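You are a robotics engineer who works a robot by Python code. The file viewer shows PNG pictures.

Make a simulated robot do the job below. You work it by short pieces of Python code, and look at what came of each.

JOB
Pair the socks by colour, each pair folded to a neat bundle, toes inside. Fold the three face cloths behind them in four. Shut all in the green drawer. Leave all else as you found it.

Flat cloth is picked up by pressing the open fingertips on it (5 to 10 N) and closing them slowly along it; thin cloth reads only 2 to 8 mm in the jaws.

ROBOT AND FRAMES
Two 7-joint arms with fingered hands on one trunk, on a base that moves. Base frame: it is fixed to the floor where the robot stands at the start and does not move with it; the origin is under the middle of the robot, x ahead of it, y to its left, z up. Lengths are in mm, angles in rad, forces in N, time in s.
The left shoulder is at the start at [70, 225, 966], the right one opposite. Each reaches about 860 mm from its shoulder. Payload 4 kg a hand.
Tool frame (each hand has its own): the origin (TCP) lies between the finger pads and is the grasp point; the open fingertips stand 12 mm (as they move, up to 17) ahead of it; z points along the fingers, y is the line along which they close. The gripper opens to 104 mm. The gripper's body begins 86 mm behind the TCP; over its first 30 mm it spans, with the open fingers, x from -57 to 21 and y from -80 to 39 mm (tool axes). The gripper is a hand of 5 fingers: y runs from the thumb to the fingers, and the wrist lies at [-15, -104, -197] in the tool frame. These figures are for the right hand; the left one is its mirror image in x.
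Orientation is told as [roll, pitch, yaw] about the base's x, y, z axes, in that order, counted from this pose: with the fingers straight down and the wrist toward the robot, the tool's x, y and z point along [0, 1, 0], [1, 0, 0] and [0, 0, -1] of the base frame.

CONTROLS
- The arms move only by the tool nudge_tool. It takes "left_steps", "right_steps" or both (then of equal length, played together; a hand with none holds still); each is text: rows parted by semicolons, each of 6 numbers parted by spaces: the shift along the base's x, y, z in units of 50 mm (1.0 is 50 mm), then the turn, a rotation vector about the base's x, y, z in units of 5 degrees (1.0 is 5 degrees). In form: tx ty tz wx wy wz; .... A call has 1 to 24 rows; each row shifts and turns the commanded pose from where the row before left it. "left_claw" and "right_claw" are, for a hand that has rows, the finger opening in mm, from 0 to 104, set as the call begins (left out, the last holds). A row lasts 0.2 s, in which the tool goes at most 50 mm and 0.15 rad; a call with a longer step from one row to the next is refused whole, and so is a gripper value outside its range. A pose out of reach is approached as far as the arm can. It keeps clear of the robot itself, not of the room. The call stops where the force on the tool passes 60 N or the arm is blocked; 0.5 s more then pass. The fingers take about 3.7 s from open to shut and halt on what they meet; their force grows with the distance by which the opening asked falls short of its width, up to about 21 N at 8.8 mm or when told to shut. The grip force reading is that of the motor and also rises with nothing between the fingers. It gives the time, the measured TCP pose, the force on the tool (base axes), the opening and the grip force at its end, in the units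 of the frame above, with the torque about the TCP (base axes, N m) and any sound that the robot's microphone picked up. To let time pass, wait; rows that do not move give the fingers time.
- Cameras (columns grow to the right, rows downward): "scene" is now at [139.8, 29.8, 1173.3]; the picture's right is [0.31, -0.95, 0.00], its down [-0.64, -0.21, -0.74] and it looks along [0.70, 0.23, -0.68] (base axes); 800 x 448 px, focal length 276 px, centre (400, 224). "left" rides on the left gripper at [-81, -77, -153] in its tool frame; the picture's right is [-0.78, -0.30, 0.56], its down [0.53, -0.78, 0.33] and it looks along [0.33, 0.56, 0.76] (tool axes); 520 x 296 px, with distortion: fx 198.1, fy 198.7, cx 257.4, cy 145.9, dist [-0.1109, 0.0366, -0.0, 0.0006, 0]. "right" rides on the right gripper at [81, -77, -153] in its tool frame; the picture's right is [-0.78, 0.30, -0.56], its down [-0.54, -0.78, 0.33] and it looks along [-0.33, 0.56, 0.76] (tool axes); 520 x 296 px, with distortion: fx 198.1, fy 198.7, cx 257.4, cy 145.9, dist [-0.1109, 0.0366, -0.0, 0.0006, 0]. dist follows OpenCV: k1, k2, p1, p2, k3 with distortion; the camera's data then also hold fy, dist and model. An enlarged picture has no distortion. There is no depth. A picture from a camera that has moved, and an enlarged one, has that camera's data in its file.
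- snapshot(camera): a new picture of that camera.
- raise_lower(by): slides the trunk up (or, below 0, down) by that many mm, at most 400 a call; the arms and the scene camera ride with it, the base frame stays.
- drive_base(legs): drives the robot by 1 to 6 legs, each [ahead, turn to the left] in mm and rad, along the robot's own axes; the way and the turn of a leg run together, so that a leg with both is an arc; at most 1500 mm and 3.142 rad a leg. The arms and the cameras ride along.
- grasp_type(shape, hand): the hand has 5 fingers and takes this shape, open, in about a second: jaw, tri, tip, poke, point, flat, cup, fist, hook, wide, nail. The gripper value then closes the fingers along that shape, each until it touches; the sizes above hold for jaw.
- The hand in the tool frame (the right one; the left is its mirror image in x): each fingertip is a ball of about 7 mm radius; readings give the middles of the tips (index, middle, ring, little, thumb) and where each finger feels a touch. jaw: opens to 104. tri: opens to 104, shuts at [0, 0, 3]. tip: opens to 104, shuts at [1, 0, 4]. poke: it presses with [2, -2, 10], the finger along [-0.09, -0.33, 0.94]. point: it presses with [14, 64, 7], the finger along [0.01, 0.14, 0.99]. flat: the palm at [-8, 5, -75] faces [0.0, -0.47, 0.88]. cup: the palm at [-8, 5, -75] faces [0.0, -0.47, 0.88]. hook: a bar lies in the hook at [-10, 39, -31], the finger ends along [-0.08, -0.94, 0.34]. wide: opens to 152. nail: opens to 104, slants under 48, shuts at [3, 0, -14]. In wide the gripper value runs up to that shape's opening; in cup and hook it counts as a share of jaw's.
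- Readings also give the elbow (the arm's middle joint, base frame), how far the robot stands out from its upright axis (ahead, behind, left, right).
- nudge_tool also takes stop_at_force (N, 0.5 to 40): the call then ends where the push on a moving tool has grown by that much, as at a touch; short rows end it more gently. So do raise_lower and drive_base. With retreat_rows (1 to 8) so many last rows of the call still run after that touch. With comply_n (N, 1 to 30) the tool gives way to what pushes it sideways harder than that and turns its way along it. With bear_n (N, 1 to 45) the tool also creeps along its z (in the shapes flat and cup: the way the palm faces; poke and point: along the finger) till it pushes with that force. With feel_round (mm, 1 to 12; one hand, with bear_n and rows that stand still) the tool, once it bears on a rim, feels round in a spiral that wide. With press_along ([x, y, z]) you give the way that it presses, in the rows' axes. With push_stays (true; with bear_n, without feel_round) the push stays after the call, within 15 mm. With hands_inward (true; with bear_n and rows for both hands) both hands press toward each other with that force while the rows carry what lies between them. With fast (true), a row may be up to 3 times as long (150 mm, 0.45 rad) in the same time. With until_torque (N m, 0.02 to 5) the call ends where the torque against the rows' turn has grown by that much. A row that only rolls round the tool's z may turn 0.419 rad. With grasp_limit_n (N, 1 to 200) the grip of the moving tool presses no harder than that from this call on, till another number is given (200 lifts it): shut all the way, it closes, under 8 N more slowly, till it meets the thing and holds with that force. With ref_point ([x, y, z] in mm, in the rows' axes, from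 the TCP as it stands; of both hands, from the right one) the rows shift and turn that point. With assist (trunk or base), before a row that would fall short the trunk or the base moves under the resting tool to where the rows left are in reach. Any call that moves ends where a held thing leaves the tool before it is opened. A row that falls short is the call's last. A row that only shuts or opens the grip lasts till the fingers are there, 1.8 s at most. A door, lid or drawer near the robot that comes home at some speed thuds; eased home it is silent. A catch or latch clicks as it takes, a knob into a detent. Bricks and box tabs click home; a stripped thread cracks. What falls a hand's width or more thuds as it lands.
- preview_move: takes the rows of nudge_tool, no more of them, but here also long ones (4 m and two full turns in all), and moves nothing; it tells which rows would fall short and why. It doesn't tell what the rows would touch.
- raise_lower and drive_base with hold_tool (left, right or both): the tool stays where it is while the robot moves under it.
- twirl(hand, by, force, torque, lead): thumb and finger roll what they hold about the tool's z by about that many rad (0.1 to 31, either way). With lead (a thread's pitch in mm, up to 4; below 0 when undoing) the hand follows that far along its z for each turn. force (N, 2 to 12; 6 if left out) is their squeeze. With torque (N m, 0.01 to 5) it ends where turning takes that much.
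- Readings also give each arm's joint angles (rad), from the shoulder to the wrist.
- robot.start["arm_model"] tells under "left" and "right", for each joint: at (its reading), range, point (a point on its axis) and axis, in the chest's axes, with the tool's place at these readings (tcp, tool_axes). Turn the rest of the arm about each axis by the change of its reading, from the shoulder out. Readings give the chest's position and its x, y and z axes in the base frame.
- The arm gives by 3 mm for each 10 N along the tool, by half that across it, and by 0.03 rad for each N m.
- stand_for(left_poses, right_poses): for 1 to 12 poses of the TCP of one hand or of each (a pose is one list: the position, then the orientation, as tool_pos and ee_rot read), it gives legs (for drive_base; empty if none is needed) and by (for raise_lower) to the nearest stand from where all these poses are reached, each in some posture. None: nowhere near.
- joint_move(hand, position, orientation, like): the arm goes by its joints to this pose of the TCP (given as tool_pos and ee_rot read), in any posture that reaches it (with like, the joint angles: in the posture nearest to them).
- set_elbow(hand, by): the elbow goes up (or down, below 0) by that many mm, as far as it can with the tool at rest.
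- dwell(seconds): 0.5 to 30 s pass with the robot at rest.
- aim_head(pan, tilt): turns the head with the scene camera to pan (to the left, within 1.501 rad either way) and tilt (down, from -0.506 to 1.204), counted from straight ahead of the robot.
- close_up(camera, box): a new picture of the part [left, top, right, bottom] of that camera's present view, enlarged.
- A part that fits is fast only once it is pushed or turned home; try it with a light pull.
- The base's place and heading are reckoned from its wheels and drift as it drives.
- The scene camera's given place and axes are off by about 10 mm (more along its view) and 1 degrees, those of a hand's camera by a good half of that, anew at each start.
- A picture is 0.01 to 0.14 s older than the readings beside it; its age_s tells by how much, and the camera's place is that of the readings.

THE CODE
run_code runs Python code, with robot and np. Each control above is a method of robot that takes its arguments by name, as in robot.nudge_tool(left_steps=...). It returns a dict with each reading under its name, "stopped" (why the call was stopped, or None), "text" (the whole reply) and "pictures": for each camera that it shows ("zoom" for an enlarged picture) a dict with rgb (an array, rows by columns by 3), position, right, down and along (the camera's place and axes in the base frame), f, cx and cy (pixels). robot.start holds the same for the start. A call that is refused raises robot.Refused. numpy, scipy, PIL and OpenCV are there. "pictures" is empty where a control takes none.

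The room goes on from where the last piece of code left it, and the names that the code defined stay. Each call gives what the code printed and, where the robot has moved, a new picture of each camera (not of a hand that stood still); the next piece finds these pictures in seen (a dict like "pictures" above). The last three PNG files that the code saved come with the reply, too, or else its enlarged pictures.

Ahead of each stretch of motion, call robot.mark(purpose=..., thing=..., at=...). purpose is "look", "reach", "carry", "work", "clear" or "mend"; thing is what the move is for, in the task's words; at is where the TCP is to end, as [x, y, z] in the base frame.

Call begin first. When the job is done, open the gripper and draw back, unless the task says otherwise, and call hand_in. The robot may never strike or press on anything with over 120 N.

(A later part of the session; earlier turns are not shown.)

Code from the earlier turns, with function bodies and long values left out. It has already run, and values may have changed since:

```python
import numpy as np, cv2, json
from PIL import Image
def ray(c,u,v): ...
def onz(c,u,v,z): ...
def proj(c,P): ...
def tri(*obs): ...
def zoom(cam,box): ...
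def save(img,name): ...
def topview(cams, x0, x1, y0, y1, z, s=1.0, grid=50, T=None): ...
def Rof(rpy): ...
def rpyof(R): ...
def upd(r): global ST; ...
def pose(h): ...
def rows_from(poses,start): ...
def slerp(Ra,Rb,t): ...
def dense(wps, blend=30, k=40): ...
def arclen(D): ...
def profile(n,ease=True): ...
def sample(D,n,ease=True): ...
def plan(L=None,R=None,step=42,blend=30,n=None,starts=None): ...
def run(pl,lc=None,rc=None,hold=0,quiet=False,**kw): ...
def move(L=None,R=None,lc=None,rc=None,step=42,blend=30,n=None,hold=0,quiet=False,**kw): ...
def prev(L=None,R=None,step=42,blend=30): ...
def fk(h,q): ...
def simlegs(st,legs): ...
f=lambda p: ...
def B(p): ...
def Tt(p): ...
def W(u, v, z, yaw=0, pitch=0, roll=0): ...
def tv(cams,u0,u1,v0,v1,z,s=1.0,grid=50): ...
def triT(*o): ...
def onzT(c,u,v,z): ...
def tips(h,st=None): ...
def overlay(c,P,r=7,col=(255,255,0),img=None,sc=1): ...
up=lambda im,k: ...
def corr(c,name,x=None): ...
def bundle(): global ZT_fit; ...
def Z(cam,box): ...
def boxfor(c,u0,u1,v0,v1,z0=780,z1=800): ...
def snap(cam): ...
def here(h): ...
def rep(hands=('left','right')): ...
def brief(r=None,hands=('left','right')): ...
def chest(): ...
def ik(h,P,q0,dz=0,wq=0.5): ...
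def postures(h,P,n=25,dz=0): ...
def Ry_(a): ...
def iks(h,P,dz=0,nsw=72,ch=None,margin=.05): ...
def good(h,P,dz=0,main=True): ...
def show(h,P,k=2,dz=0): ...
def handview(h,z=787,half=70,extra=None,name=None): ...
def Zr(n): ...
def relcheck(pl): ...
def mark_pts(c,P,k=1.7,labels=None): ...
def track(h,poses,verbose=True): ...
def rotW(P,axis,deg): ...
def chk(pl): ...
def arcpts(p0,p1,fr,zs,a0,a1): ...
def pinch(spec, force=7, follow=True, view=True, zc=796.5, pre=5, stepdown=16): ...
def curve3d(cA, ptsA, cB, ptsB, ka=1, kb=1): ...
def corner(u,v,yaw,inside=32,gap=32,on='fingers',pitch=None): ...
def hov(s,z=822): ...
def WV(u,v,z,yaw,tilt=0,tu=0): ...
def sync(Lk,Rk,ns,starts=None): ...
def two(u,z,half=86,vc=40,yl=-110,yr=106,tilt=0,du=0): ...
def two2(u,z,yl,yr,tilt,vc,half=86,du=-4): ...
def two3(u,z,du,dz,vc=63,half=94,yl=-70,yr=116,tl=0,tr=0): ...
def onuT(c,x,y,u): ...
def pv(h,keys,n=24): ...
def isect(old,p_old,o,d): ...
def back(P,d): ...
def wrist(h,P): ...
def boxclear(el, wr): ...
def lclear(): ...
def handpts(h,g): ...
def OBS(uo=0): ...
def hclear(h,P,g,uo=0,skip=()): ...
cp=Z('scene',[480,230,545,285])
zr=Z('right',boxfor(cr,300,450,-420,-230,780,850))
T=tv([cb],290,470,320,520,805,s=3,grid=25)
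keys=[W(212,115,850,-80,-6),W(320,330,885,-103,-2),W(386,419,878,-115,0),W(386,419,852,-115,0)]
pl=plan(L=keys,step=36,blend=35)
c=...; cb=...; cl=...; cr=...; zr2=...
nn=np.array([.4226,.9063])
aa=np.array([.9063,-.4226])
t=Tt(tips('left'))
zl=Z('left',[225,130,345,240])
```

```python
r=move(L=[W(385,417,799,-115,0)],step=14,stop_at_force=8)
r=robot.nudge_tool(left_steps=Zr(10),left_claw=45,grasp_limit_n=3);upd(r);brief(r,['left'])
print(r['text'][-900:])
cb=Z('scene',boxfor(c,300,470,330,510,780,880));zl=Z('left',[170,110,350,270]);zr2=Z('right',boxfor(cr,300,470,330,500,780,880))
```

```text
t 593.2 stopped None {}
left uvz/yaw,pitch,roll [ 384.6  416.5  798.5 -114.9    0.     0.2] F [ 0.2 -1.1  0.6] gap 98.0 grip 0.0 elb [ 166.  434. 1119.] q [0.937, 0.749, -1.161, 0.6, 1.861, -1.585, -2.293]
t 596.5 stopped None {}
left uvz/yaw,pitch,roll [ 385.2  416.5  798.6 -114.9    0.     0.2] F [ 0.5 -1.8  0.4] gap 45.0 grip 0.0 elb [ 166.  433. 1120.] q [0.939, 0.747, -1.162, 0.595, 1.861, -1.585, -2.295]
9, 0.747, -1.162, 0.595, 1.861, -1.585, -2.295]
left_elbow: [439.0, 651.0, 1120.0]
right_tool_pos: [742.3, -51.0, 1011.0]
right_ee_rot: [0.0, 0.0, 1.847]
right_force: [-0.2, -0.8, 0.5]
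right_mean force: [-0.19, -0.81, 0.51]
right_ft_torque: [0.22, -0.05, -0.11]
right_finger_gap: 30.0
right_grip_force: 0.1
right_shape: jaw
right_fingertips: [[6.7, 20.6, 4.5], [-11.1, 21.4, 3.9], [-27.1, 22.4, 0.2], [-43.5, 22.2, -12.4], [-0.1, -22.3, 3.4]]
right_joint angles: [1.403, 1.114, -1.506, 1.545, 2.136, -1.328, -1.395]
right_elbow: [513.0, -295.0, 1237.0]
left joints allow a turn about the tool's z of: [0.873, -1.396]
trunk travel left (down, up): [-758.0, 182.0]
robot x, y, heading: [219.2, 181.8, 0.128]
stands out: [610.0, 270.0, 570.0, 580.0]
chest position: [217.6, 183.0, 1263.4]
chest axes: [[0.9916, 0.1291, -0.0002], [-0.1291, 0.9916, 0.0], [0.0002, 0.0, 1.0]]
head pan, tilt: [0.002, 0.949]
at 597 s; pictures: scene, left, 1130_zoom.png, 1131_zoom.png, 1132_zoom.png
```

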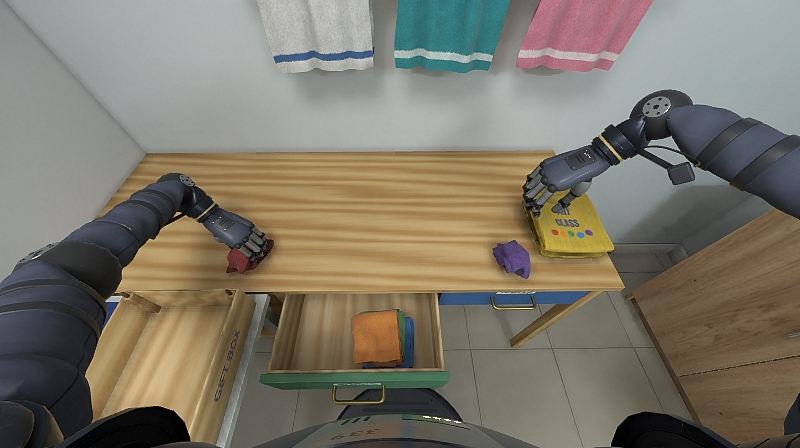

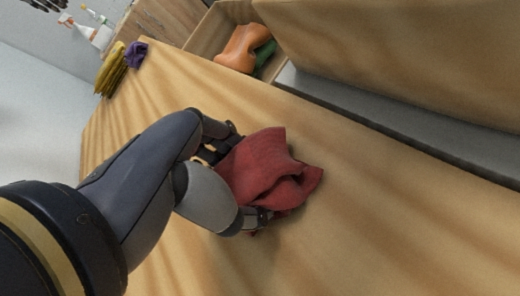

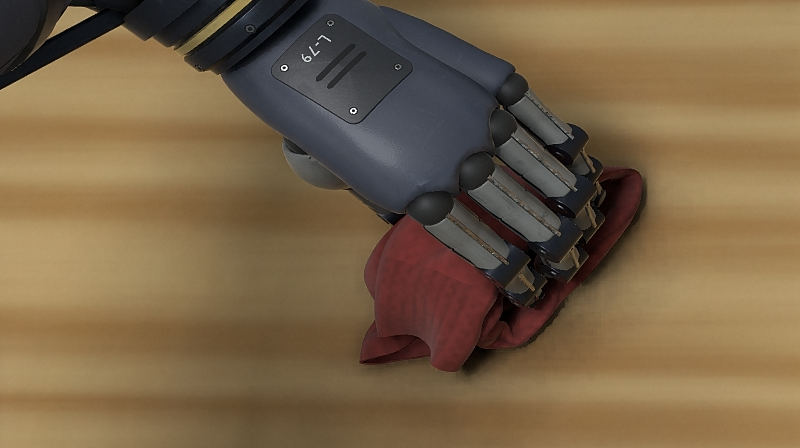

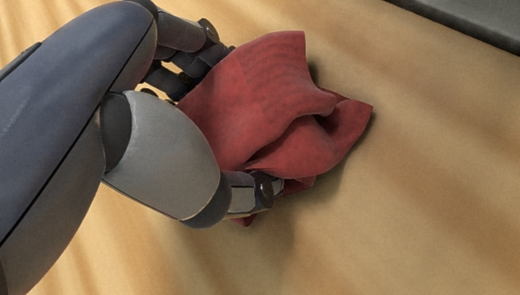

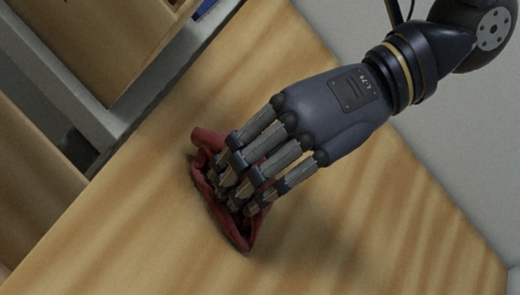

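```python
print(r['text'][:1100])
t=Tt(tips('left'));print(t.round(),(t[:,:2]@nn).round())
cb=Z('scene',[222,228,282,280]);zl=Z('left',[185,115,335,250]);zr2=Z('right',boxfor(cr,325,445,355,440,780,840))
```

```text
t: 596.5
left_tool_pos: [657.9, 666.1, 798.6]
left_ee_rot: [0.004, 0.0, -1.862]
left_force: [0.8, -1.7, 0.4]
left_mean force: [0.73, -1.61, 0.43]
left_ft_torque: [0.26, 0.1, -0.19]
left_finger_gap: 45.0
left_grip_force: 0.0
left_shape: jaw
left_fingertips: [[-6.9, 29.1, 5.0], [11.5, 30.6, 4.1], [27.7, 30.0, 0.5], [43.7, 31.0, -11.4], [-0.2, -31.5, 2.6]]
left_joint angles: [0.939, 0.747, -1.162, 0.595, 1.861, -1.585, -2.295]
left_elbow: [439.0, 651.0, 1120.0]
right_tool_pos: [742.3, -51.0, 1011.0]
right_ee_rot: [0.0, 0.0, 1.847]
right_force: [-0.2, -0.8, 0.5]
right_mean force: [-0.19, -0.81, 0.51]
right_ft_torque: [0.22, -0.05, -0.11]
right_finger_gap: 30.0
right_grip_force: 0.1
right_shape: jaw
right_fingertips: [[6.7, 20.6, 4.5], [-11.1, 21.4, 3.9], [-27.1, 22.4, 0.2], [-43.5, 22.2, -12.4], [-0.1, -22.3, 3.4]]
right_joint angles: [1.403, 1.114, -1.506, 1.545, 2.136, -1.328, -1.395]
right_elbow: [513.0, -295.0, 1237.0]
left joints allow a turn about the tool's z of: [0.873, -1.396]
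trunk travel left (down, up): [-758.0, 182.0]
robot x, y, heading: [219.2, 181.8, 0.128]
stands out: [6
[[367. 393. 794.]
 [383. 384. 795.]
 [398. 378. 798.]
 [412. 370. 810.]
 [398. 445. 796.]] [511. 510. 510. 509. 572.]
at 597 s; pictures: 1134_zoom.png, 1135_zoom.png, 1136_zoom.png
```

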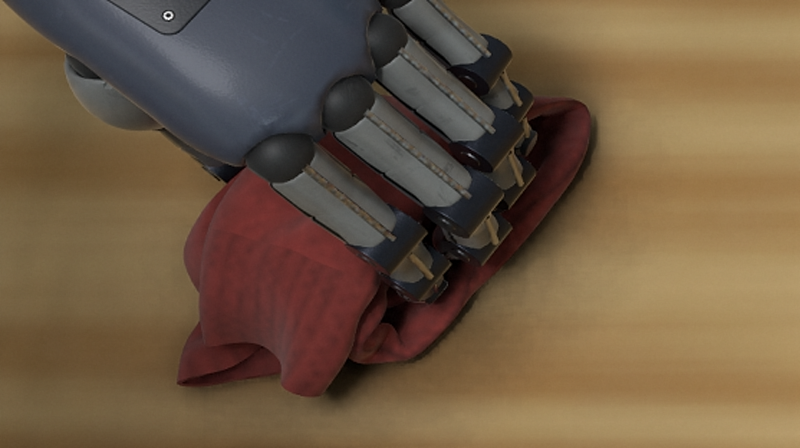

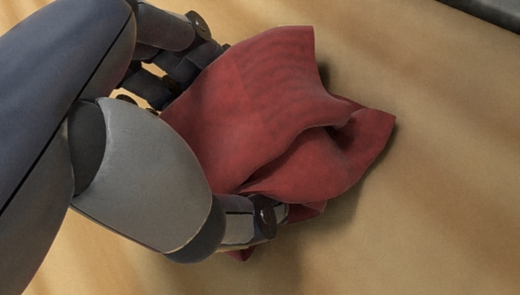

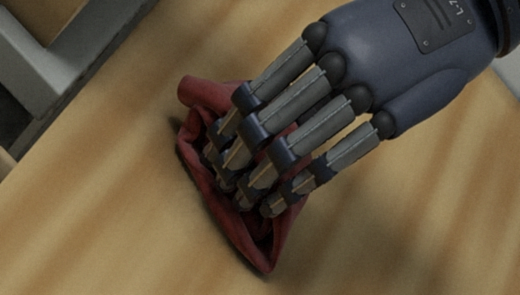

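```python
r=robot.nudge_tool(left_steps=Zr(4),left_claw=30,grasp_limit_n=3);upd(r);brief(r,['left'])
robot.mark(purpose='carry',thing='red sock bundle',at=list(B([262,215,652])))
r=move(L=[W(385,417,826,-115,0)],step=7)
cb=Z('scene',[215,215,290,285]);zl=Z('left',[185,115,345,260]);zr2=Z('right',boxfor(cr,315,455,345,450,780,860))
```

```text
t 598.2 stopped None {}
left uvz/yaw,pitch,roll [ 385.2  416.5  798.6 -114.9    0.     0.2] F [ 0.5 -1.7  0.4] gap 29.8 grip 2.1 elb [ 166.  433. 1120.] q [0.939, 0.747, -1.162, 0.595, 1.861, -1.585, -2.295]
t 600.0 stopped None {}
left uvz/yaw,pitch,roll [ 384.9  416.9  826.2 -114.9   -0.2   -0.3] F [ 0.3 -0.7 -0.5] gap 23.9 grip 0.8 elb [ 159.  450. 1134.] q [0.974, 0.815, -1.203, 0.714, 1.902, -1.599, -2.22]
at 600 s; pictures: scene, left, 1139_zoom.png, 1140_zoom.png, 1141_zoom.png
```

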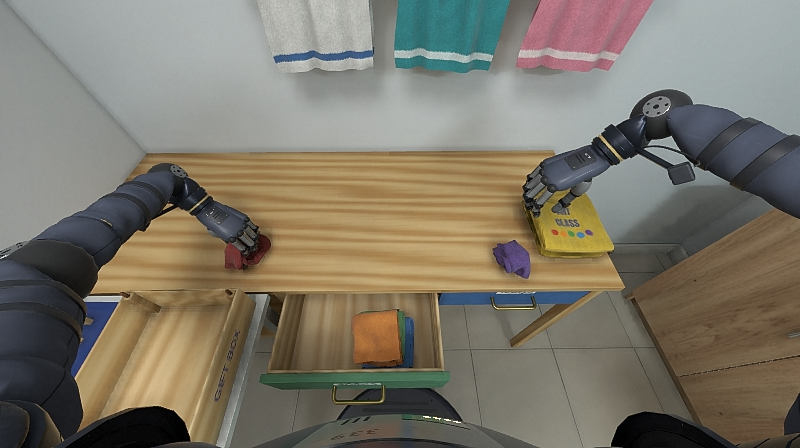

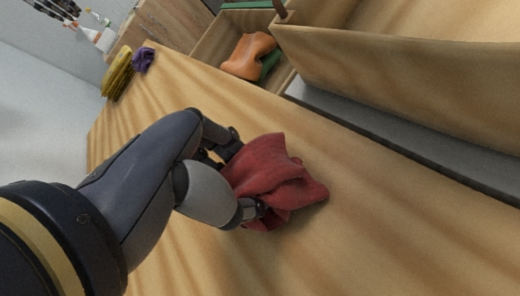

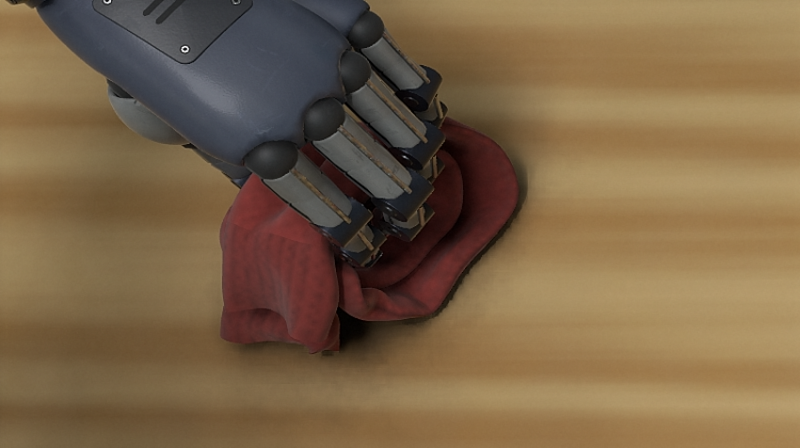

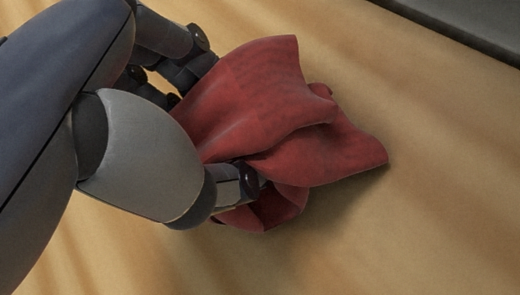

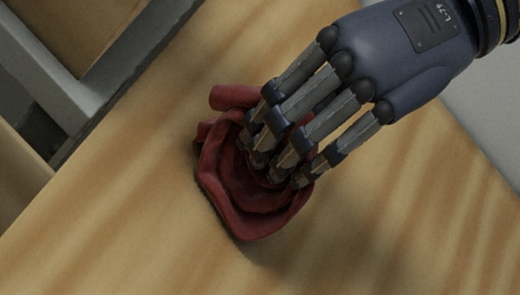

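```python
r=move(L=[W(384,412,868,-113,0)],step=9)
cb=Z('scene',[205,205,290,285]);zl=Z('left',[185,115,345,260]);zr2=Z('right',boxfor(cr,315,455,345,450,780,890))
```

```text
t 601.9 stopped None {}
left uvz/yaw,pitch,roll [ 383.9  412.1  867.6 -113.4    0.2    0.1] F [-1.5 -0.9 -0.5] gap 10.6 grip 0.2 elb [ 141.  473. 1151.] q [0.988, 0.915, -1.166, 0.911, 1.913, -1.606, -2.079]
at 602 s; pictures: scene, left, 1144_zoom.png, 1145_zoom.png, 1146_zoom.png
```

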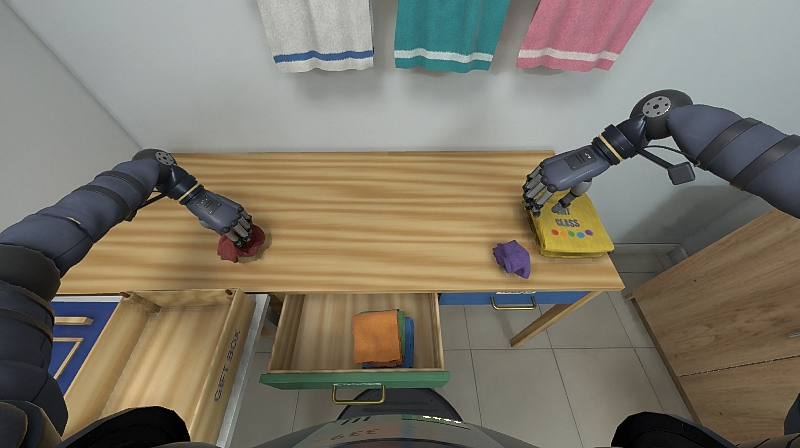

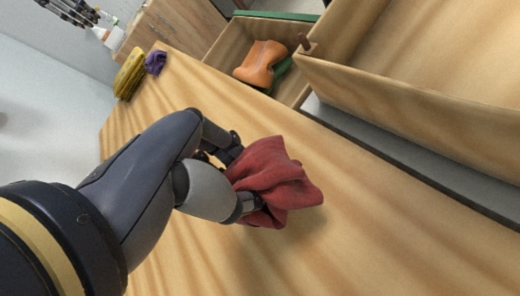

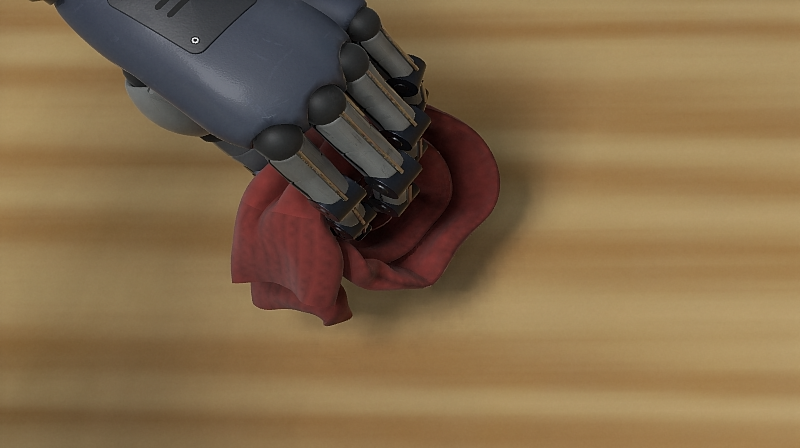

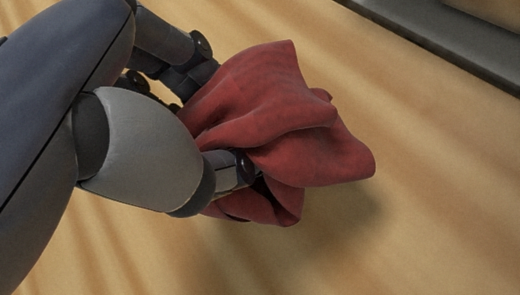

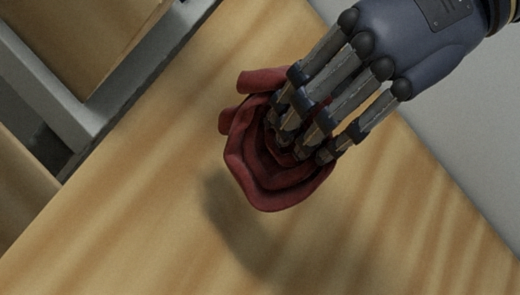

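```python
keys=[W(330,330,890,-80,0),W(222,222,875,-18,0),W(212,216,770,-5,-2)]
rest=[W(214,215,725,-5,-5),W(235,215,695,-5,-10),W(264,215,682,-5,-15),W(264,215,652,-5,-15)]
pl=plan(L=keys,step=26,blend=40)
for P in pl['left'][-4:]+rest: print(Tt(P[0]).round(),hclear('left',P,20))
print(hclear('left',rest[-1],95))
print(pv('left',keys+rest))
if chk(pl):
    r=run(pl)
    print(lclear())
    c=snap('scene');cr=snap('right')
    cs=Z('scene',boxfor(c,90,320,90,330,620,800));zr=Z('right',boxfor(cr,110,300,100,310,620,800));zl=Z('left',[170,90,400,280])
```

```text
[217. 219. 825.] {}
[215. 218. 800.] {}
[213. 217. 780.] {}
[212. 216. 770.] {}
[214. 215. 725.] {'table': (31, 'fing'), 'lwall': (29, 'fing')}
[235. 215. 695.] {'table': (17, 'fing'), 'lwall': (26, 'fing')}
[264. 215. 682.] {'table': (-1, 'fing'), 'lwall': (25, 'fing')}
[264. 215. 652.] {'table': (8, 'palm'), 'panel': (17, 'cam'), 'lwall': (24, 'fing'), 'floor': (12, 'thumb')}
{'table': (8, 'palm'), 'panel': (17, 'cam'), 'lwall': (24, 'fing'), 'floor': (6, 'thumb')}
ok
left 27 max step 25.1 0.076
reach ok
t 608.8 stopped None {}
left uvz/yaw,pitch,roll [211.8 215.4 770.   -4.8  -1.8   0. ] F [ 1.5 -0.3 -0.5] gap 9.1 grip 0.2 elb [  -5.  503. 1089.] q [0.171, 1.056, -1.232, 2.168, -0.23, -1.021, 1.463]
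87
at 609 s; pictures: scene, left, 1154_zoom.png, 1155_zoom.png, 1156_zoom.png
```

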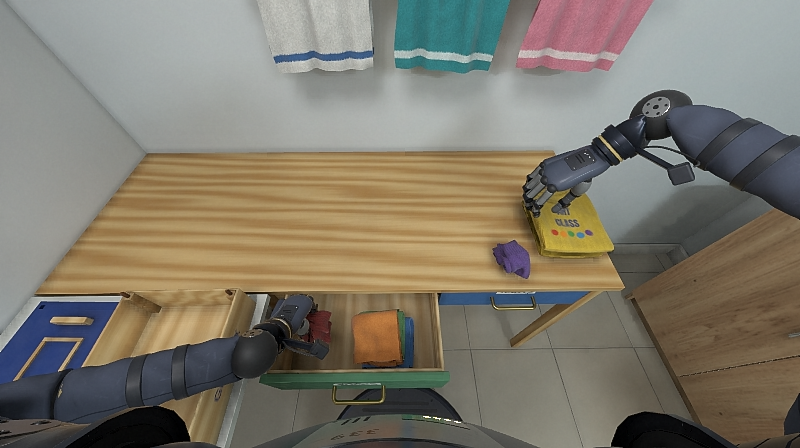

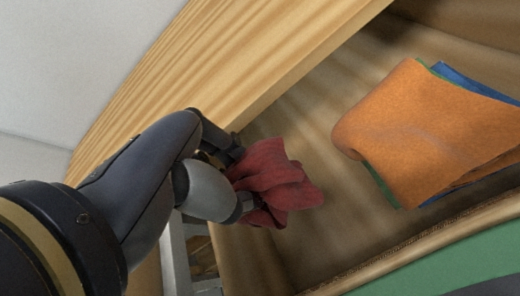

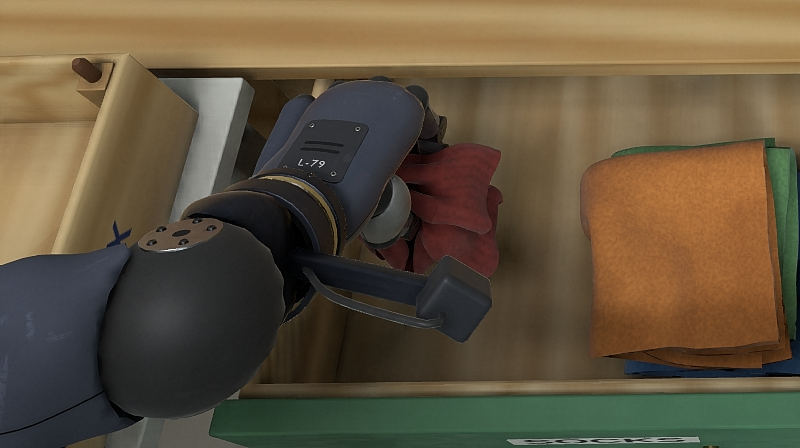

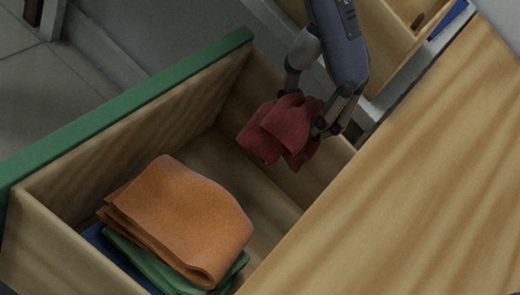

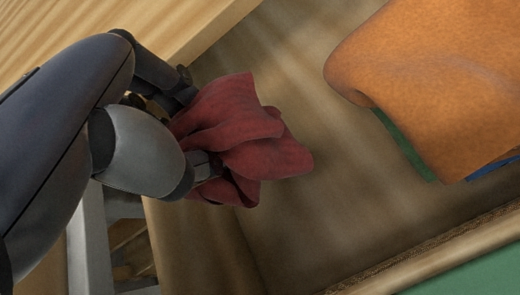

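```python
def sols(h,P,dz=0):
    c_,Rc=chest();out=[]
    for q,el,mg,Wp in iks(h,P,dz,72):
        if q[5]>0.05: continue
        e=Tt(c_+[0,0,dz]+Rc@el);w=Tt(wrist(h,P))
        out.append((e.round(),boxclear(e,w),round(mg,2),q.round(2)))
    return out
for P in[pose('left'),W(264,215,652,-5,-15),W(262,218,652,15,-14)]:
    print(Tt(P[0]).round(),Tt(wrist('left',P)).round())
    for s in sols('left',P):
        if s[0][1]>230: print('   ',*s)
r_=robot.preview_move(left_steps=rows_from(plan(L=rest,step=20)['left'],pose('left')));print(r_['text'][:1500])
```

```text
[212. 215. 770.] [103. 240. 964.]
    [-207.  232.  975.] 104 0.41 [-0.57  0.01  0.05  2.17  0.12 -0.93 -0.13]
    [-207.  256.  976.] 92 0.49 [-0.57  0.09  0.01  2.17  0.1  -0.92 -0.03]
    [-205.  280.  979.] 79 0.56 [-0.57  0.16 -0.04  2.17  0.07 -0.91  0.07]
    [-201.  303.  982.] 69 0.59 [-0.56  0.24 -0.09  2.17  0.05 -0.91  0.17]
    [-195.  326.  986.] 63 0.6 [-0.56  0.31 -0.13  2.17  0.02 -0.9   0.27]
    [-187.  348.  991.] 62 0.61 [-0.54  0.39 -0.18  2.17 -0.   -0.9   0.37]
    [-178.  369.  997.] 65 0.62 [-0.53  0.46 -0.23  2.17 -0.03 -0.9   0.47]
    [-167.  389. 1003.] 71 0.65 [-0.5   0.53 -0.29  2.17 -0.05 -0.91  0.57]
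    [-154.  408. 1010.] 73 0.67 [-0.48  0.6  -0.35  2.17 -0.08 -0.91  0.67]
    [-140.  425. 1018.] 74 0.71 [-0.44  0.67 -0.41  2.17 -0.1  -0.92  0.77]
    [-125.  441. 1026.] 76 0.75 [-0.4   0.74 -0.49  2.17 -0.12 -0.93  0.87]
    [-108.  456. 1035.] 78 0.8 [-0.35  0.8  -0.57  2.17 -0.15 -0.94  0.97]
    [ -90.  469. 1045.] 79 0.87 [-0.28  0.86 -0.66  2.17 -0.17 -0.95  1.06]
    [ -90.  469. 1045.] 79 0.09 [ 2.86  2.28  2.48  2.17 -0.17 -0.95  1.06]
    [ -72.  480. 1055.] 81 0.95 [-0.2   0.92 -0.77  2.17 -0.18 -0.97  1.16]
    [ -52.  489. 1065.] 83 1.0 [-0.11  0.97 -0.89  2.17 -0.2  -0.98  1.25]
    [ -32.  496. 1075.] 85 1.0 [ 0.    1.02 -1.03  2.17 -0.21 -1.    1.34]
    [ -11.  501. 1086.] 87 0.99 [ 0.13  1.05 -1.18  2.17 -0.23 -1.01  1.44]
    [  10.  505. 1096.] 89 0.97 [ 0.28  1.07 -1.36  2.17 -0.24 -1.03  1.53]
    [  31.  506. 1107.] 90 0.96 [ 0.44  1.08 -1.54  2.17 -0.24 -1.05  1.61]
    [  52.  505. 1118.] 92 0.84 [ 0.59  1.08 -1.72  2.17 -0.25 -1.07  1.7 ]
    [  73.  502. 1128.] 94 0.66 [ 0.74  1.06 -1.9   2.17 -0.26 -1.09  1.79]
    [  94.  496. 1138.] 96 0.5 [ 0.88  1.03 -2.06  2.17 -0.26 -1.11  1.88]
    [ 115.  489. 1148.] 98 0.36 [ 1.    0.99 -2.21  2.17 -0.26 -1.13  1.96]
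    [ 135.  480. 1158.] 100 0.23 [ 1.1   0.94 -2.34  2.17 -0.26 -1.15  2.04]
    [ 154.  469. 1167.] 101 0.12 [ 1.18  0.88 -2.45  2.17 -0.25 -1.17  2.13]
[264. 215. 652.] [114. 243. 815.]
    [-164.  235.  955.] 57 0.43 [-0.42  0.02  0.04  1.59  0.37 -0.28 -0.38]
    [-163.  254.  956.] 57 0.49 [-0.42  0.08 -0.03  1.59  0.2  -0.26 -0.15]
    [-161.  273.  957.] 57 0.55 [-0.42  0.15 -0.09  1.59  0.02 -0.25  0.1 ]
    [-157.  291.  959.] 47 0.61 [-0.41  0.21 -0.15  1.59 -0.16 -0.26  0.35]
    [-152.  309.  962.] 37 0.67 [-0.4   0.26 -0.22  1.59 -0.33 -0.27  0.59]
    [-145.  326.  965.] 28 0.72 [-0.38  0.32 -0.29  1.59 -0.47 -0.3   0.79]
    [-138.  342.  968.] 21 0.78 [-0.36  0.38 -0.36  1.59 -0.58 -0.33  0.97]
    [-128.  358.  972.] 14 0.81 [-0.34  0.44 -0.43  1.59 -0.67 -0.37  1.12]
    [-118.  373.  977.] 9 0.84 [-0.31  0.49 -0.51  1.59 -0.73 -0.41  1.25]
    [-106.  387.  982.] 4 0.88 [-0.27  0.54 -0.59  1.59 -0.77 -0.46  1.36]
    [-93. 399. 987.] 1 0.92 [-0.23  0.59 -0.67  1.59 -0.8  -0.5   1.46]
    [-79. 410. 992.] -1 0.97 [-0.18  0.64 -0.76  1.59 -0.82 -0.55  1.55]
    [-64. 420. 998.] -3 1.0 [-0.13  0.68 -0.86  1.59 -0.82 -0.59  1.63]
    [ -49.  429. 1004.] -4 1.0 [-0.06  0.72 -0.96  1.59 -0.83 -0.64  1.71]
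    [ -33.  436. 1010.] -4 1.0 [ 0.01  0.75 -1.07  1.59 -0.82 -0.69  1.78]
    [ -16.  442. 1016.] -4 1.0 [ 0.08  0.77 -1.19  1.59 -0.81 -0.74  1.85]
    [   1.  446. 1022.] -3 1.0 [ 0.16  0.79 -1.31  1.59 -0.8  -0.78  1.91]
    [  19.  448. 1029.] -2 1.0 [ 0.25  0.8  -1.43  1.59 -0.79 -0.83  1.97]
    [  36.  449. 1035.] -1 0.97 [ 0.33  0.81 -1.56  1.59 -0.77 -0.87  2.03]
    [  54.  448. 1041.] 1 0.88 [ 0.42  0.81 -1.68  1.59 -0.75 -0.92  2.09]
    [  71.  445. 1047.] 4 0.76 [ 0.51  0.79 -1.81  1.59 -0.72 -0.96  2.15]
    [  89.  441. 1053.] 7 0.64 [ 0.59  0.78 -1.93  1.59 -0.7  -1.    2.21]
    [ 105.  436. 1059.] 10 0.52 [ 0.67  0.75 -2.04  1.59 -0.67 -1.04  2.27]
    [ 122.  428. 1065.] 14 0.41 [ 0.74  0.72 -2.16  1.59 -0.64 -1.08  2.33]
    [ 137.  420. 1070.] 17 0.31 [ 0.8   0.69 -2.26  1.59 -0.6  -1.12  2.39]
    [ 152.  410. 1075.] 21 0.21 [ 0.86  0.65 -2.36  1.59 -0.57 -1.15  2.44]
    [ 166.  398. 1080.] 25 0.12 [ 0.91  0.6  -2.45  1.59 -0.53 -1.19  2.5 ]
[262. 218. 652.] [115. 194. 818.]
    [-162.  233.  954.] 92 0.43 [-0.42  0.03 -0.11  1.6  -0.8  -0.45  0.98]
    [-159.  251.  954.] 78 0.49 [-0.41  0.09 -0.18  1.6  -0.82 -0.5   1.08]
    [-154.  269.  955.] 64 0.55 [-0.4   0.15 -0.24  1.6  -0.84 -0.54  1.16]
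    [-148.  287.  955.] 52 0.61 [-0.38  0.2  -0.31  1.6  -0.85 -0.59  1.24]
    [-141.  304.  957.] 41 0.66 [-0.36  0.26 -0.37  1.6  -0.85 -0.64  1.32]
    [-132.  321.  959.] 33 0.72 [-0.33  0.32 -0.44  1.6  -0.85 -0.69  1.39]
    [-122.  336.  962.] 28 0.77 [-0.3   0.37 -0.52  1.6  -0.84 -0.74  1.45]
    [-110.  351.  965.] 26 0.82 [-0.27  0.42 -0.59  1.6  -0.82 -0.78  1.52]
    [-98. 364. 968.] 22 0.87 [-0.23  0.47 -0.67  1.6  -0.81 -0.83  1.58]
    [-84. 377. 972.] 19 0.92 [-0.18  0.52 -0.76  1.6  -0.79 -0.88  1.64]
    [-69. 388. 977.] 16 0.96 [-0.13  0.56 -0.85  1.6  -0.77 -0.92  1.7 ]
    [-54. 397. 982.] 15 1.0 [-0.08  0.6  -0.94  1.6  -0.74 -0.97  1.75]
    [-38. 406. 987.] 14 1.0 [-0.01  0.63 -1.04  1.6  -0.71 -1.01  1.81]
    [-21. 412. 993.] 14 0.96 [ 0.05  0.66 -1.14  1.6  -0.68 -1.05  1.87]
    [ -4. 417. 998.] 15 0.92 [ 0.12  0.68 -1.25  1.6  -0.65 -1.09  1.93]
    [  13.  421. 1004.] 16 0.88 [ 0.2   0.7  -1.36  1.6  -0.62 -1.13  1.98]
    [  31.  423. 1011.] 18 0.84 [ 0.28  0.71 -1.47  1.6  -0.59 -1.16  2.04]
    [  48.  423. 1017.] 21 0.81 [ 0.36  0.71 -1.59  1.6  -0.55 -1.2   2.1 ]
    [  66.  422. 1023.] 24 0.78 [ 0.44  0.7  -1.7   1.6  -0.51 -1.23  2.16]
    [  83.  419. 1030.] 27 0.75 [ 0.52  0.69 -1.82  1.6  -0.47 -1.26  2.22]
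    [ 100.  415. 1036.] 31 0.64 [ 0.59  0.67 -1.93  1.6  -0.43 -1.29  2.28]
    [ 117.  408. 1043.] 36 0.53 [ 0.66  0.65 -2.03  1.6  -0.39 -1.32  2.34]
    [ 133.  401. 1049.] 41 0.43 [ 0.73  0.62 -2.13  1.6  -0.34 -1.34  2.4 ]
    [ 148.  392. 1055.] 46 0.34 [ 0.79  0.59 -2.23  1.6  -0.3  -1.36  2.47]
    [ 163.  381. 1061.] 52 0.24 [ 0.84  0.55 -2.32  1.6  -0.25 -1.38  2.53]
    [ 176.  369. 1067.] 58 0.16 [ 0.89  0.5  -2.41  1.6  -0.2  -1.39  2.59]
    [ 189.  356. 1072.] 64 0.07 [ 0.94  0.46 -2.49  1.6  -0.16 -1.4   2.66]
every row is in reach
left fingertips at the last pose, as now bent (base frame): [[578.0, 445.0, 651.0], [578.0, 462.0, 651.0], [571.0, 478.0, 653.0], [568.0, 493.0, 665.0], [554.0, 449.0, 645.0]]
at 609 s; pictures: scene
```

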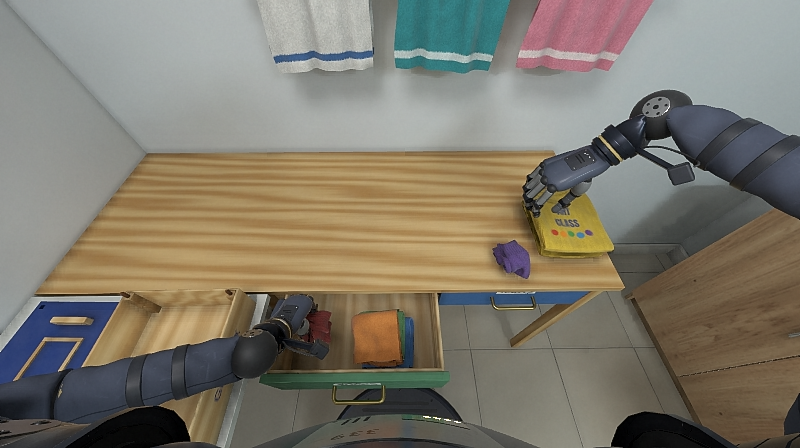

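```python
for (u,v,z,y,p,ro) in[(260,212,650,10,-14,0),(260,212,650,10,-14,8),(260,212,650,10,-14,-8),(258,210,650,15,-13,5),(258,210,650,20,-13,0),(258,210,650,18,-13,6),(256,210,650,15,-12,10)]:
    P=W(u,v,z,y,p,ro);s=[a for a in sols('left',P) if a[0][1]>230]
    print((u,v,z,y,p,ro),Tt(wrist('left',P)).round(),min(a[1] for a in s),hclear('left',P,90))
```

```text
(260, 212, 650, 10, -14, 0) [111. 201. 816.] 11 {'table': (14, 'palm'), 'panel': (17, 'wrist'), 'lwall': (20, 'fing'), 'floor': (4, 'thumb')}
(260, 212, 650, 10, -14, 8) [116. 174. 816.] 19 {'table': (12, 'palm'), 'panel': (19, 'wrist'), 'lwall': (26, 'fing'), 'floor': (4, 'thumb')}
(260, 212, 650, 10, -14, -8) [107. 228. 812.] 1 {'table': (16, 'palm'), 'panel': (12, 'wrist'), 'lwall': (14, 'fing'), 'floor': (4, 'thumb')}
(258, 210, 650, 15, -13, 5) [118. 170. 819.] 21 {'table': (12, 'palm'), 'panel': (21, 'wrist'), 'lwall': (23, 'fing'), 'floor': (5, 'thumb')}
(258, 210, 650, 20, -13, 0) [116. 174. 819.] 20 {'table': (14, 'palm'), 'panel': (20, 'wrist'), 'lwall': (17, 'fing'), 'floor': (5, 'thumb')}
(258, 210, 650, 18, -13, 6) [121. 160. 819.] 22 {'table': (12, 'palm'), 'panel': (23, 'wrist'), 'lwall': (22, 'fing'), 'stack': (34, 'thumb'), 'floor': (5, 'thumb')}
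(256, 210, 650, 15, -12, 10) [123. 154. 821.] 22 {'table': (11, 'palm'), 'panel': (25, 'wrist'), 'lwall': (25, 'fing'), 'stack': (32, 'thumb'), 'floor': (6, 'thumb')}
at 609 s; pictures: none, as the robot has not moved
```

```python
keys=[W(214,215,728,7,-6,4),W(231,213,696,12,-12,6),W(248,212,677,12,-13,6),W(257,212,660,12,-13,6),W(258,212,648,12,-13,6)]
pl=plan(L=keys,step=14,blend=12)
print([min([v[0] for v in hclear('left',P,15).values()] or [99]) for P in pl['left']])
if chk(pl):
    r=run(pl,stop_at_force=9)
    print(lclear())
    c=snap('scene');cr=snap('right')
    cs=Z('scene',boxfor(c,90,320,90,330,620,760));zr=Z('right',boxfor(cr,110,300,100,310,620,760));zl=Z('left',[170,90,400,280])
```

```text
[99, 99, 33, 30, 28, 27, 28, 27, 25, 20, 16, 12, 12, 10]
left 14 max step 14.0 0.042
reach ok
t 614.9 stopped None {}
left uvz/yaw,pitch,roll [259.  212.7 647.5  12.  -13.2   5.7] F [-1.8  0.3  0.1] gap 9.1 grip 0.2 elb [ -4. 405. 990.] q [0.12, 0.635, -1.236, 1.581, -0.635, -1.136, 1.796]
19
at 615 s; pictures: scene, left, 1164_zoom.png, 1165_zoom.png, 1166_zoom.png
```

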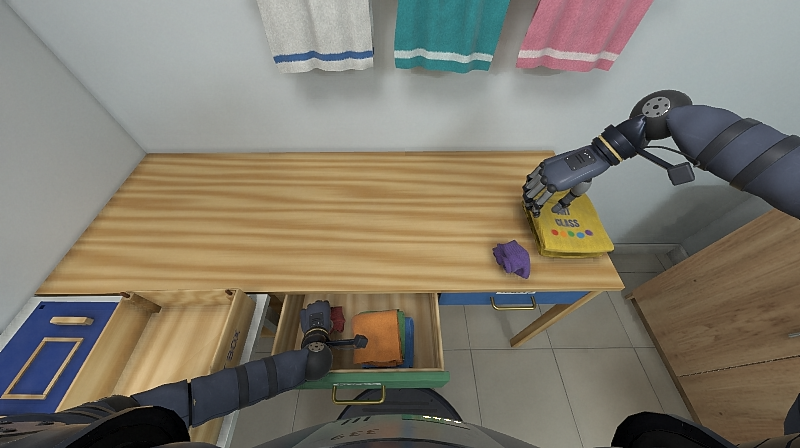

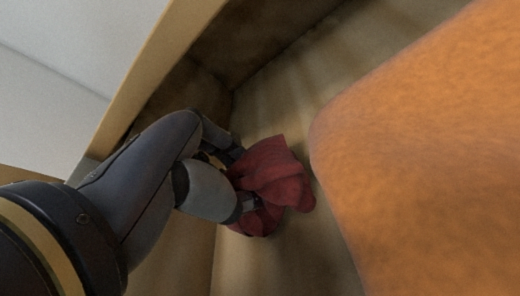

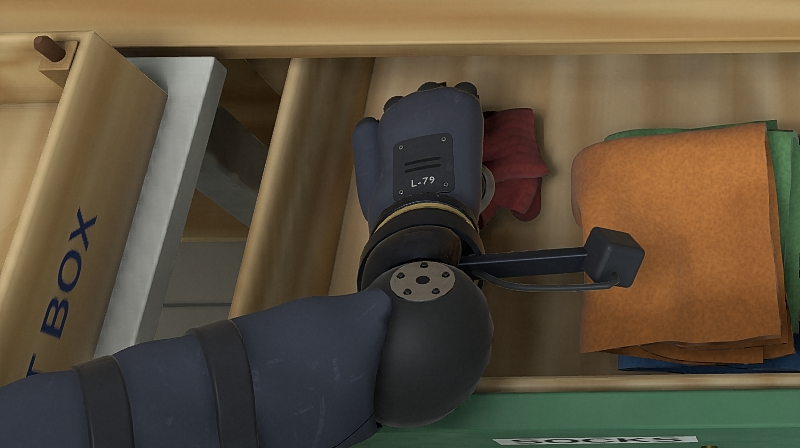

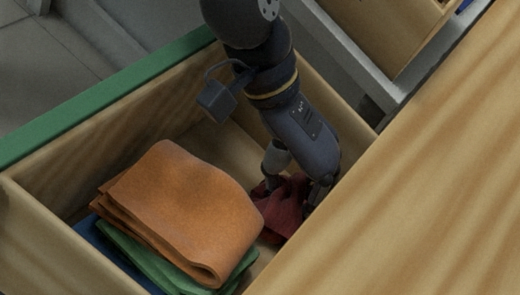

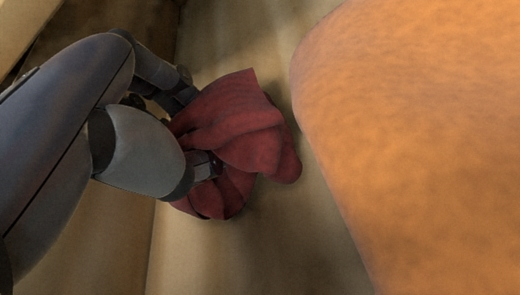

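```python
robot.mark(purpose='clear',thing='red sock bundle',at=list(B([205,205,860])))
r=move(L=[W(258,212,653,12,-13,6)],lc=104,n=15,hold=3,grasp_limit_n=200)
print(Tt(tips('left')).round())
cs=Z('scene',boxfor(c,150,320,110,310,620,720));zr=Z('right',boxfor(cr,180,300,130,300,620,720));zl=Z('left',[170,90,400,280])
```

```text
t 619.7 stopped None {}
left uvz/yaw,pitch,roll [257.3 211.9 653.2  11.8 -13.    6.1] F [-1.3 -1.3  0.9] gap 97.8 grip 0.0 elb [ -5. 407. 991.] q [0.119, 0.644, -1.234, 1.609, -0.623, -1.154, 1.773]
[[314. 218. 663.]
 [312. 235. 664.]
 [309. 249. 670.]
 [299. 262. 689.]
 [199. 200. 639.]]
at 621 s; pictures: scene, left, 1169_zoom.png, 1170_zoom.png, 1171_zoom.png
```

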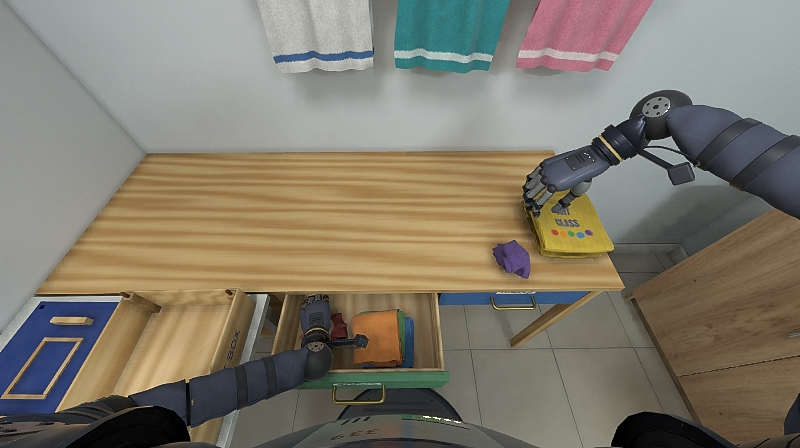

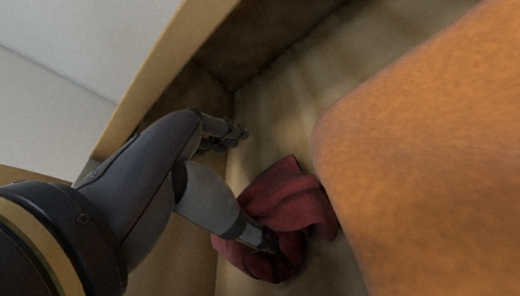

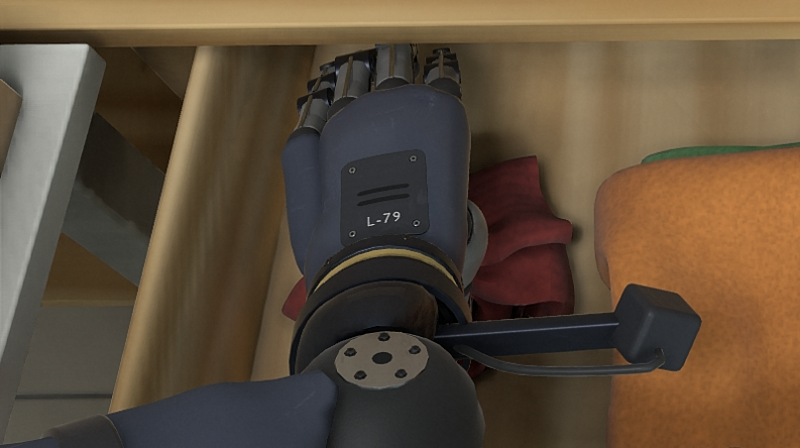

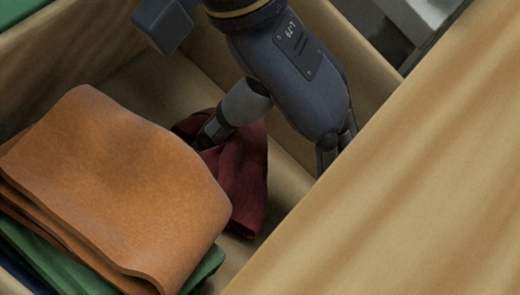

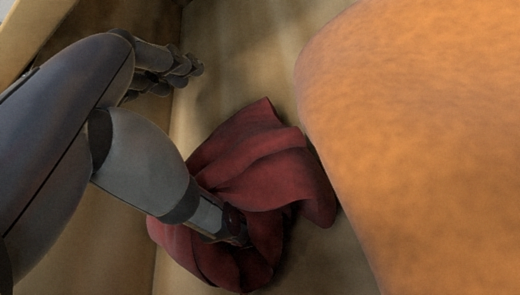

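```python
keys=[W(246,210,676,12,-14,6),W(222,208,705,12,-12,6),W(200,206,745,12,-8,5)]
pl=plan(L=keys,step=16,blend=12)
print([hclear('left',P,104) for P in pl['left']])
if chk(pl) and min(min([v[0] for v in hclear('left',P,104).values()] or [99]) for P in pl['left'])>2:
    r=run(pl,stop_at_force=9)
    print(lclear())
    c=snap('scene');cr=snap('right')
    cs=Z('scene',boxfor(c,130,320,110,310,620,720));zr=Z('right',boxfor(cr,150,300,130,300,620,720));zl=Z('left',[170,110,400,296])
```

```text
[{'table': (11, 'fing'), 'panel': (28, 'wrist'), 'lwall': (23, 'fing'), 'floor': (17, 'thumb')}, {'table': (6, 'fing'), 'panel': (34, 'wrist'), 'lwall': (24, 'fing'), 'floor': (28, 'thumb')}, {'table': (1, 'fing'), 'lwall': (25, 'fing')}, {'table': (1, 'fing'), 'panel': (30, 'thumb'), 'lwall': (26, 'fing')}, {'table': (-1, 'fing'), 'panel': (25, 'thumb'), 'lwall': (26, 'fing')}, {'table': (5, 'fing'), 'panel': (22, 'thumb'), 'lwall': (27, 'fing')}, {'table': (11, 'fing'), 'panel': (19, 'thumb'), 'lwall': (31, 'fing')}, {'table': (16, 'fing'), 'panel': (20, 'thumb')}, {'table': (19, 'fing'), 'panel': (19, 'thumb')}]
left 9 max step 14.0 0.022
reach ok
at 623 s; pictures: scene
```

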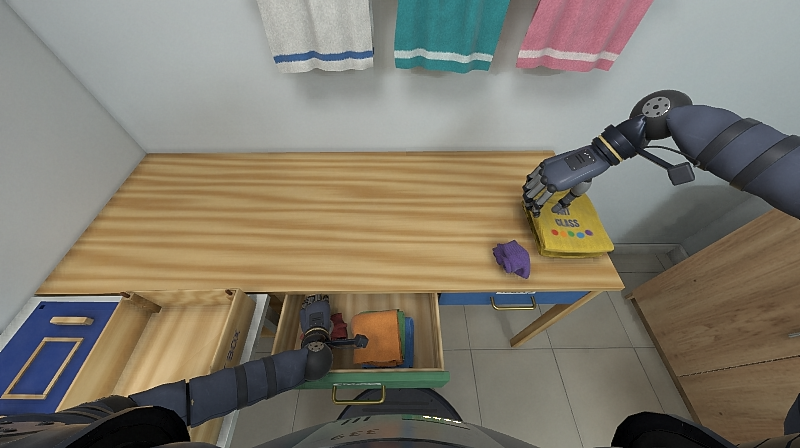

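```python
keys=[W(243,210,673,12,-15,6),W(214,208,696,12,-13,6),W(200,206,720,12,-10,5),W(197,206,750,12,-7,5)]
pl=plan(L=keys,step=16,blend=10)
cl_=[min([v[0] for v in hclear('left',P,104).values()] or [99]) for P in pl['left']];print(cl_)
if chk(pl) and min(cl_)>5:
    r=run(pl,stop_at_force=9)
    print(lclear())
    c=snap('scene');cr=snap('right')
    cs=Z('scene',boxfor(c,130,320,110,310,620,720));zr=Z('right',boxfor(cr,150,300,130,300,620,720));zl=Z('left',[170,110,400,296])
```

```text
[12, 9, 9, 10, 12, 9, 12, 17, 17]
left 9 max step 15.3 0.03
reach ok
t 630.4 stopped None {}
left uvz/yaw,pitch,roll [196.8 205.6 750.2  12.3  -6.9   5.1] F [-0.3 -1.5  1.8] gap 97.8 grip 0.1 elb [ -27.  456. 1026.] q [0.035, 0.827, -1.199, 2.101, -0.471, -1.395, 1.606]
69
at 632 s; pictures: scene, left, 1179_zoom.png, 1180_zoom.png, 1181_zoom.png
```

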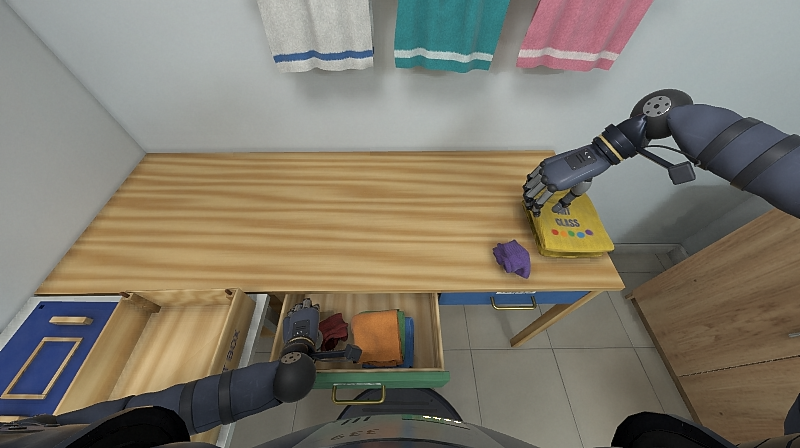

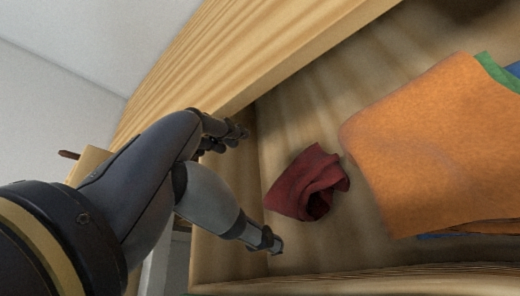

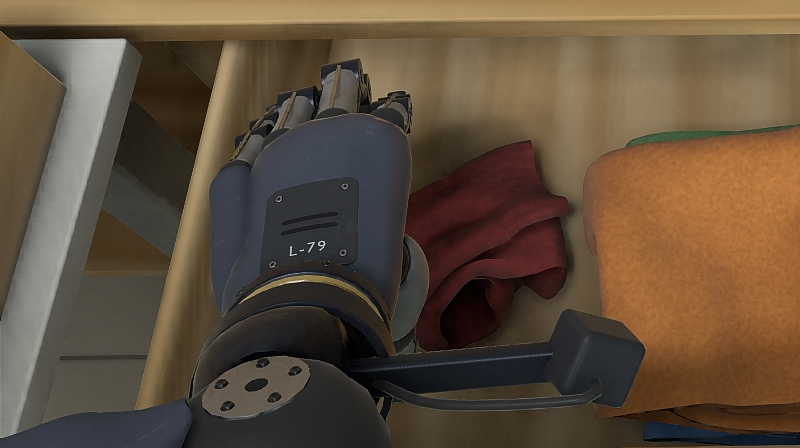

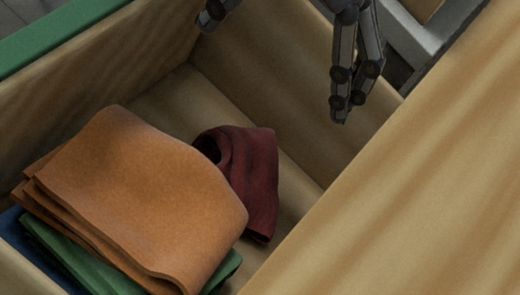

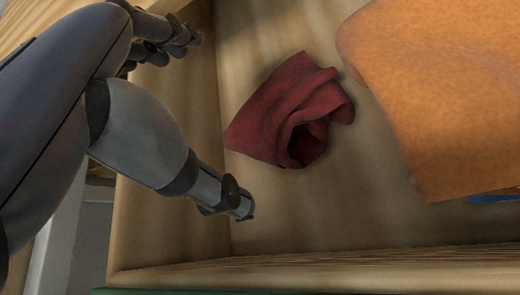

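```python
zl=Z('left',[250,130,365,235]);cs=Z('scene',[305,305,360,358]);zr=Z('right',boxfor(cr,170,270,150,280,620,680))
cl=snap('left')
T=tv([zl],120,310,110,310,640,s=3,grid=25);save(T,'a.png')
```

```text
at 635 s; pictures: a.png
```

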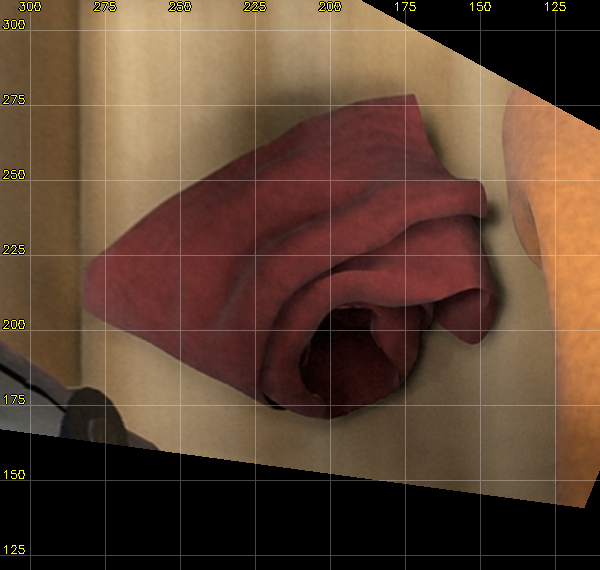

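```python
def gam(c,g=.55,s=1.6): 
    a=(np.clip(c['rgb']/255.,0,1)**g*255).astype(np.uint8);return np.array(Image.fromarray(a).resize((int(a.shape[1]*s),int(a.shape[0]*s)),Image.LANCZOS))
save(gam(zl),'a.png');save(gam(cs,s=1),'b.png');save(gam(zr),'c.png')
```

```text
at 635 s; pictures: a.png, b.png, c.png
```

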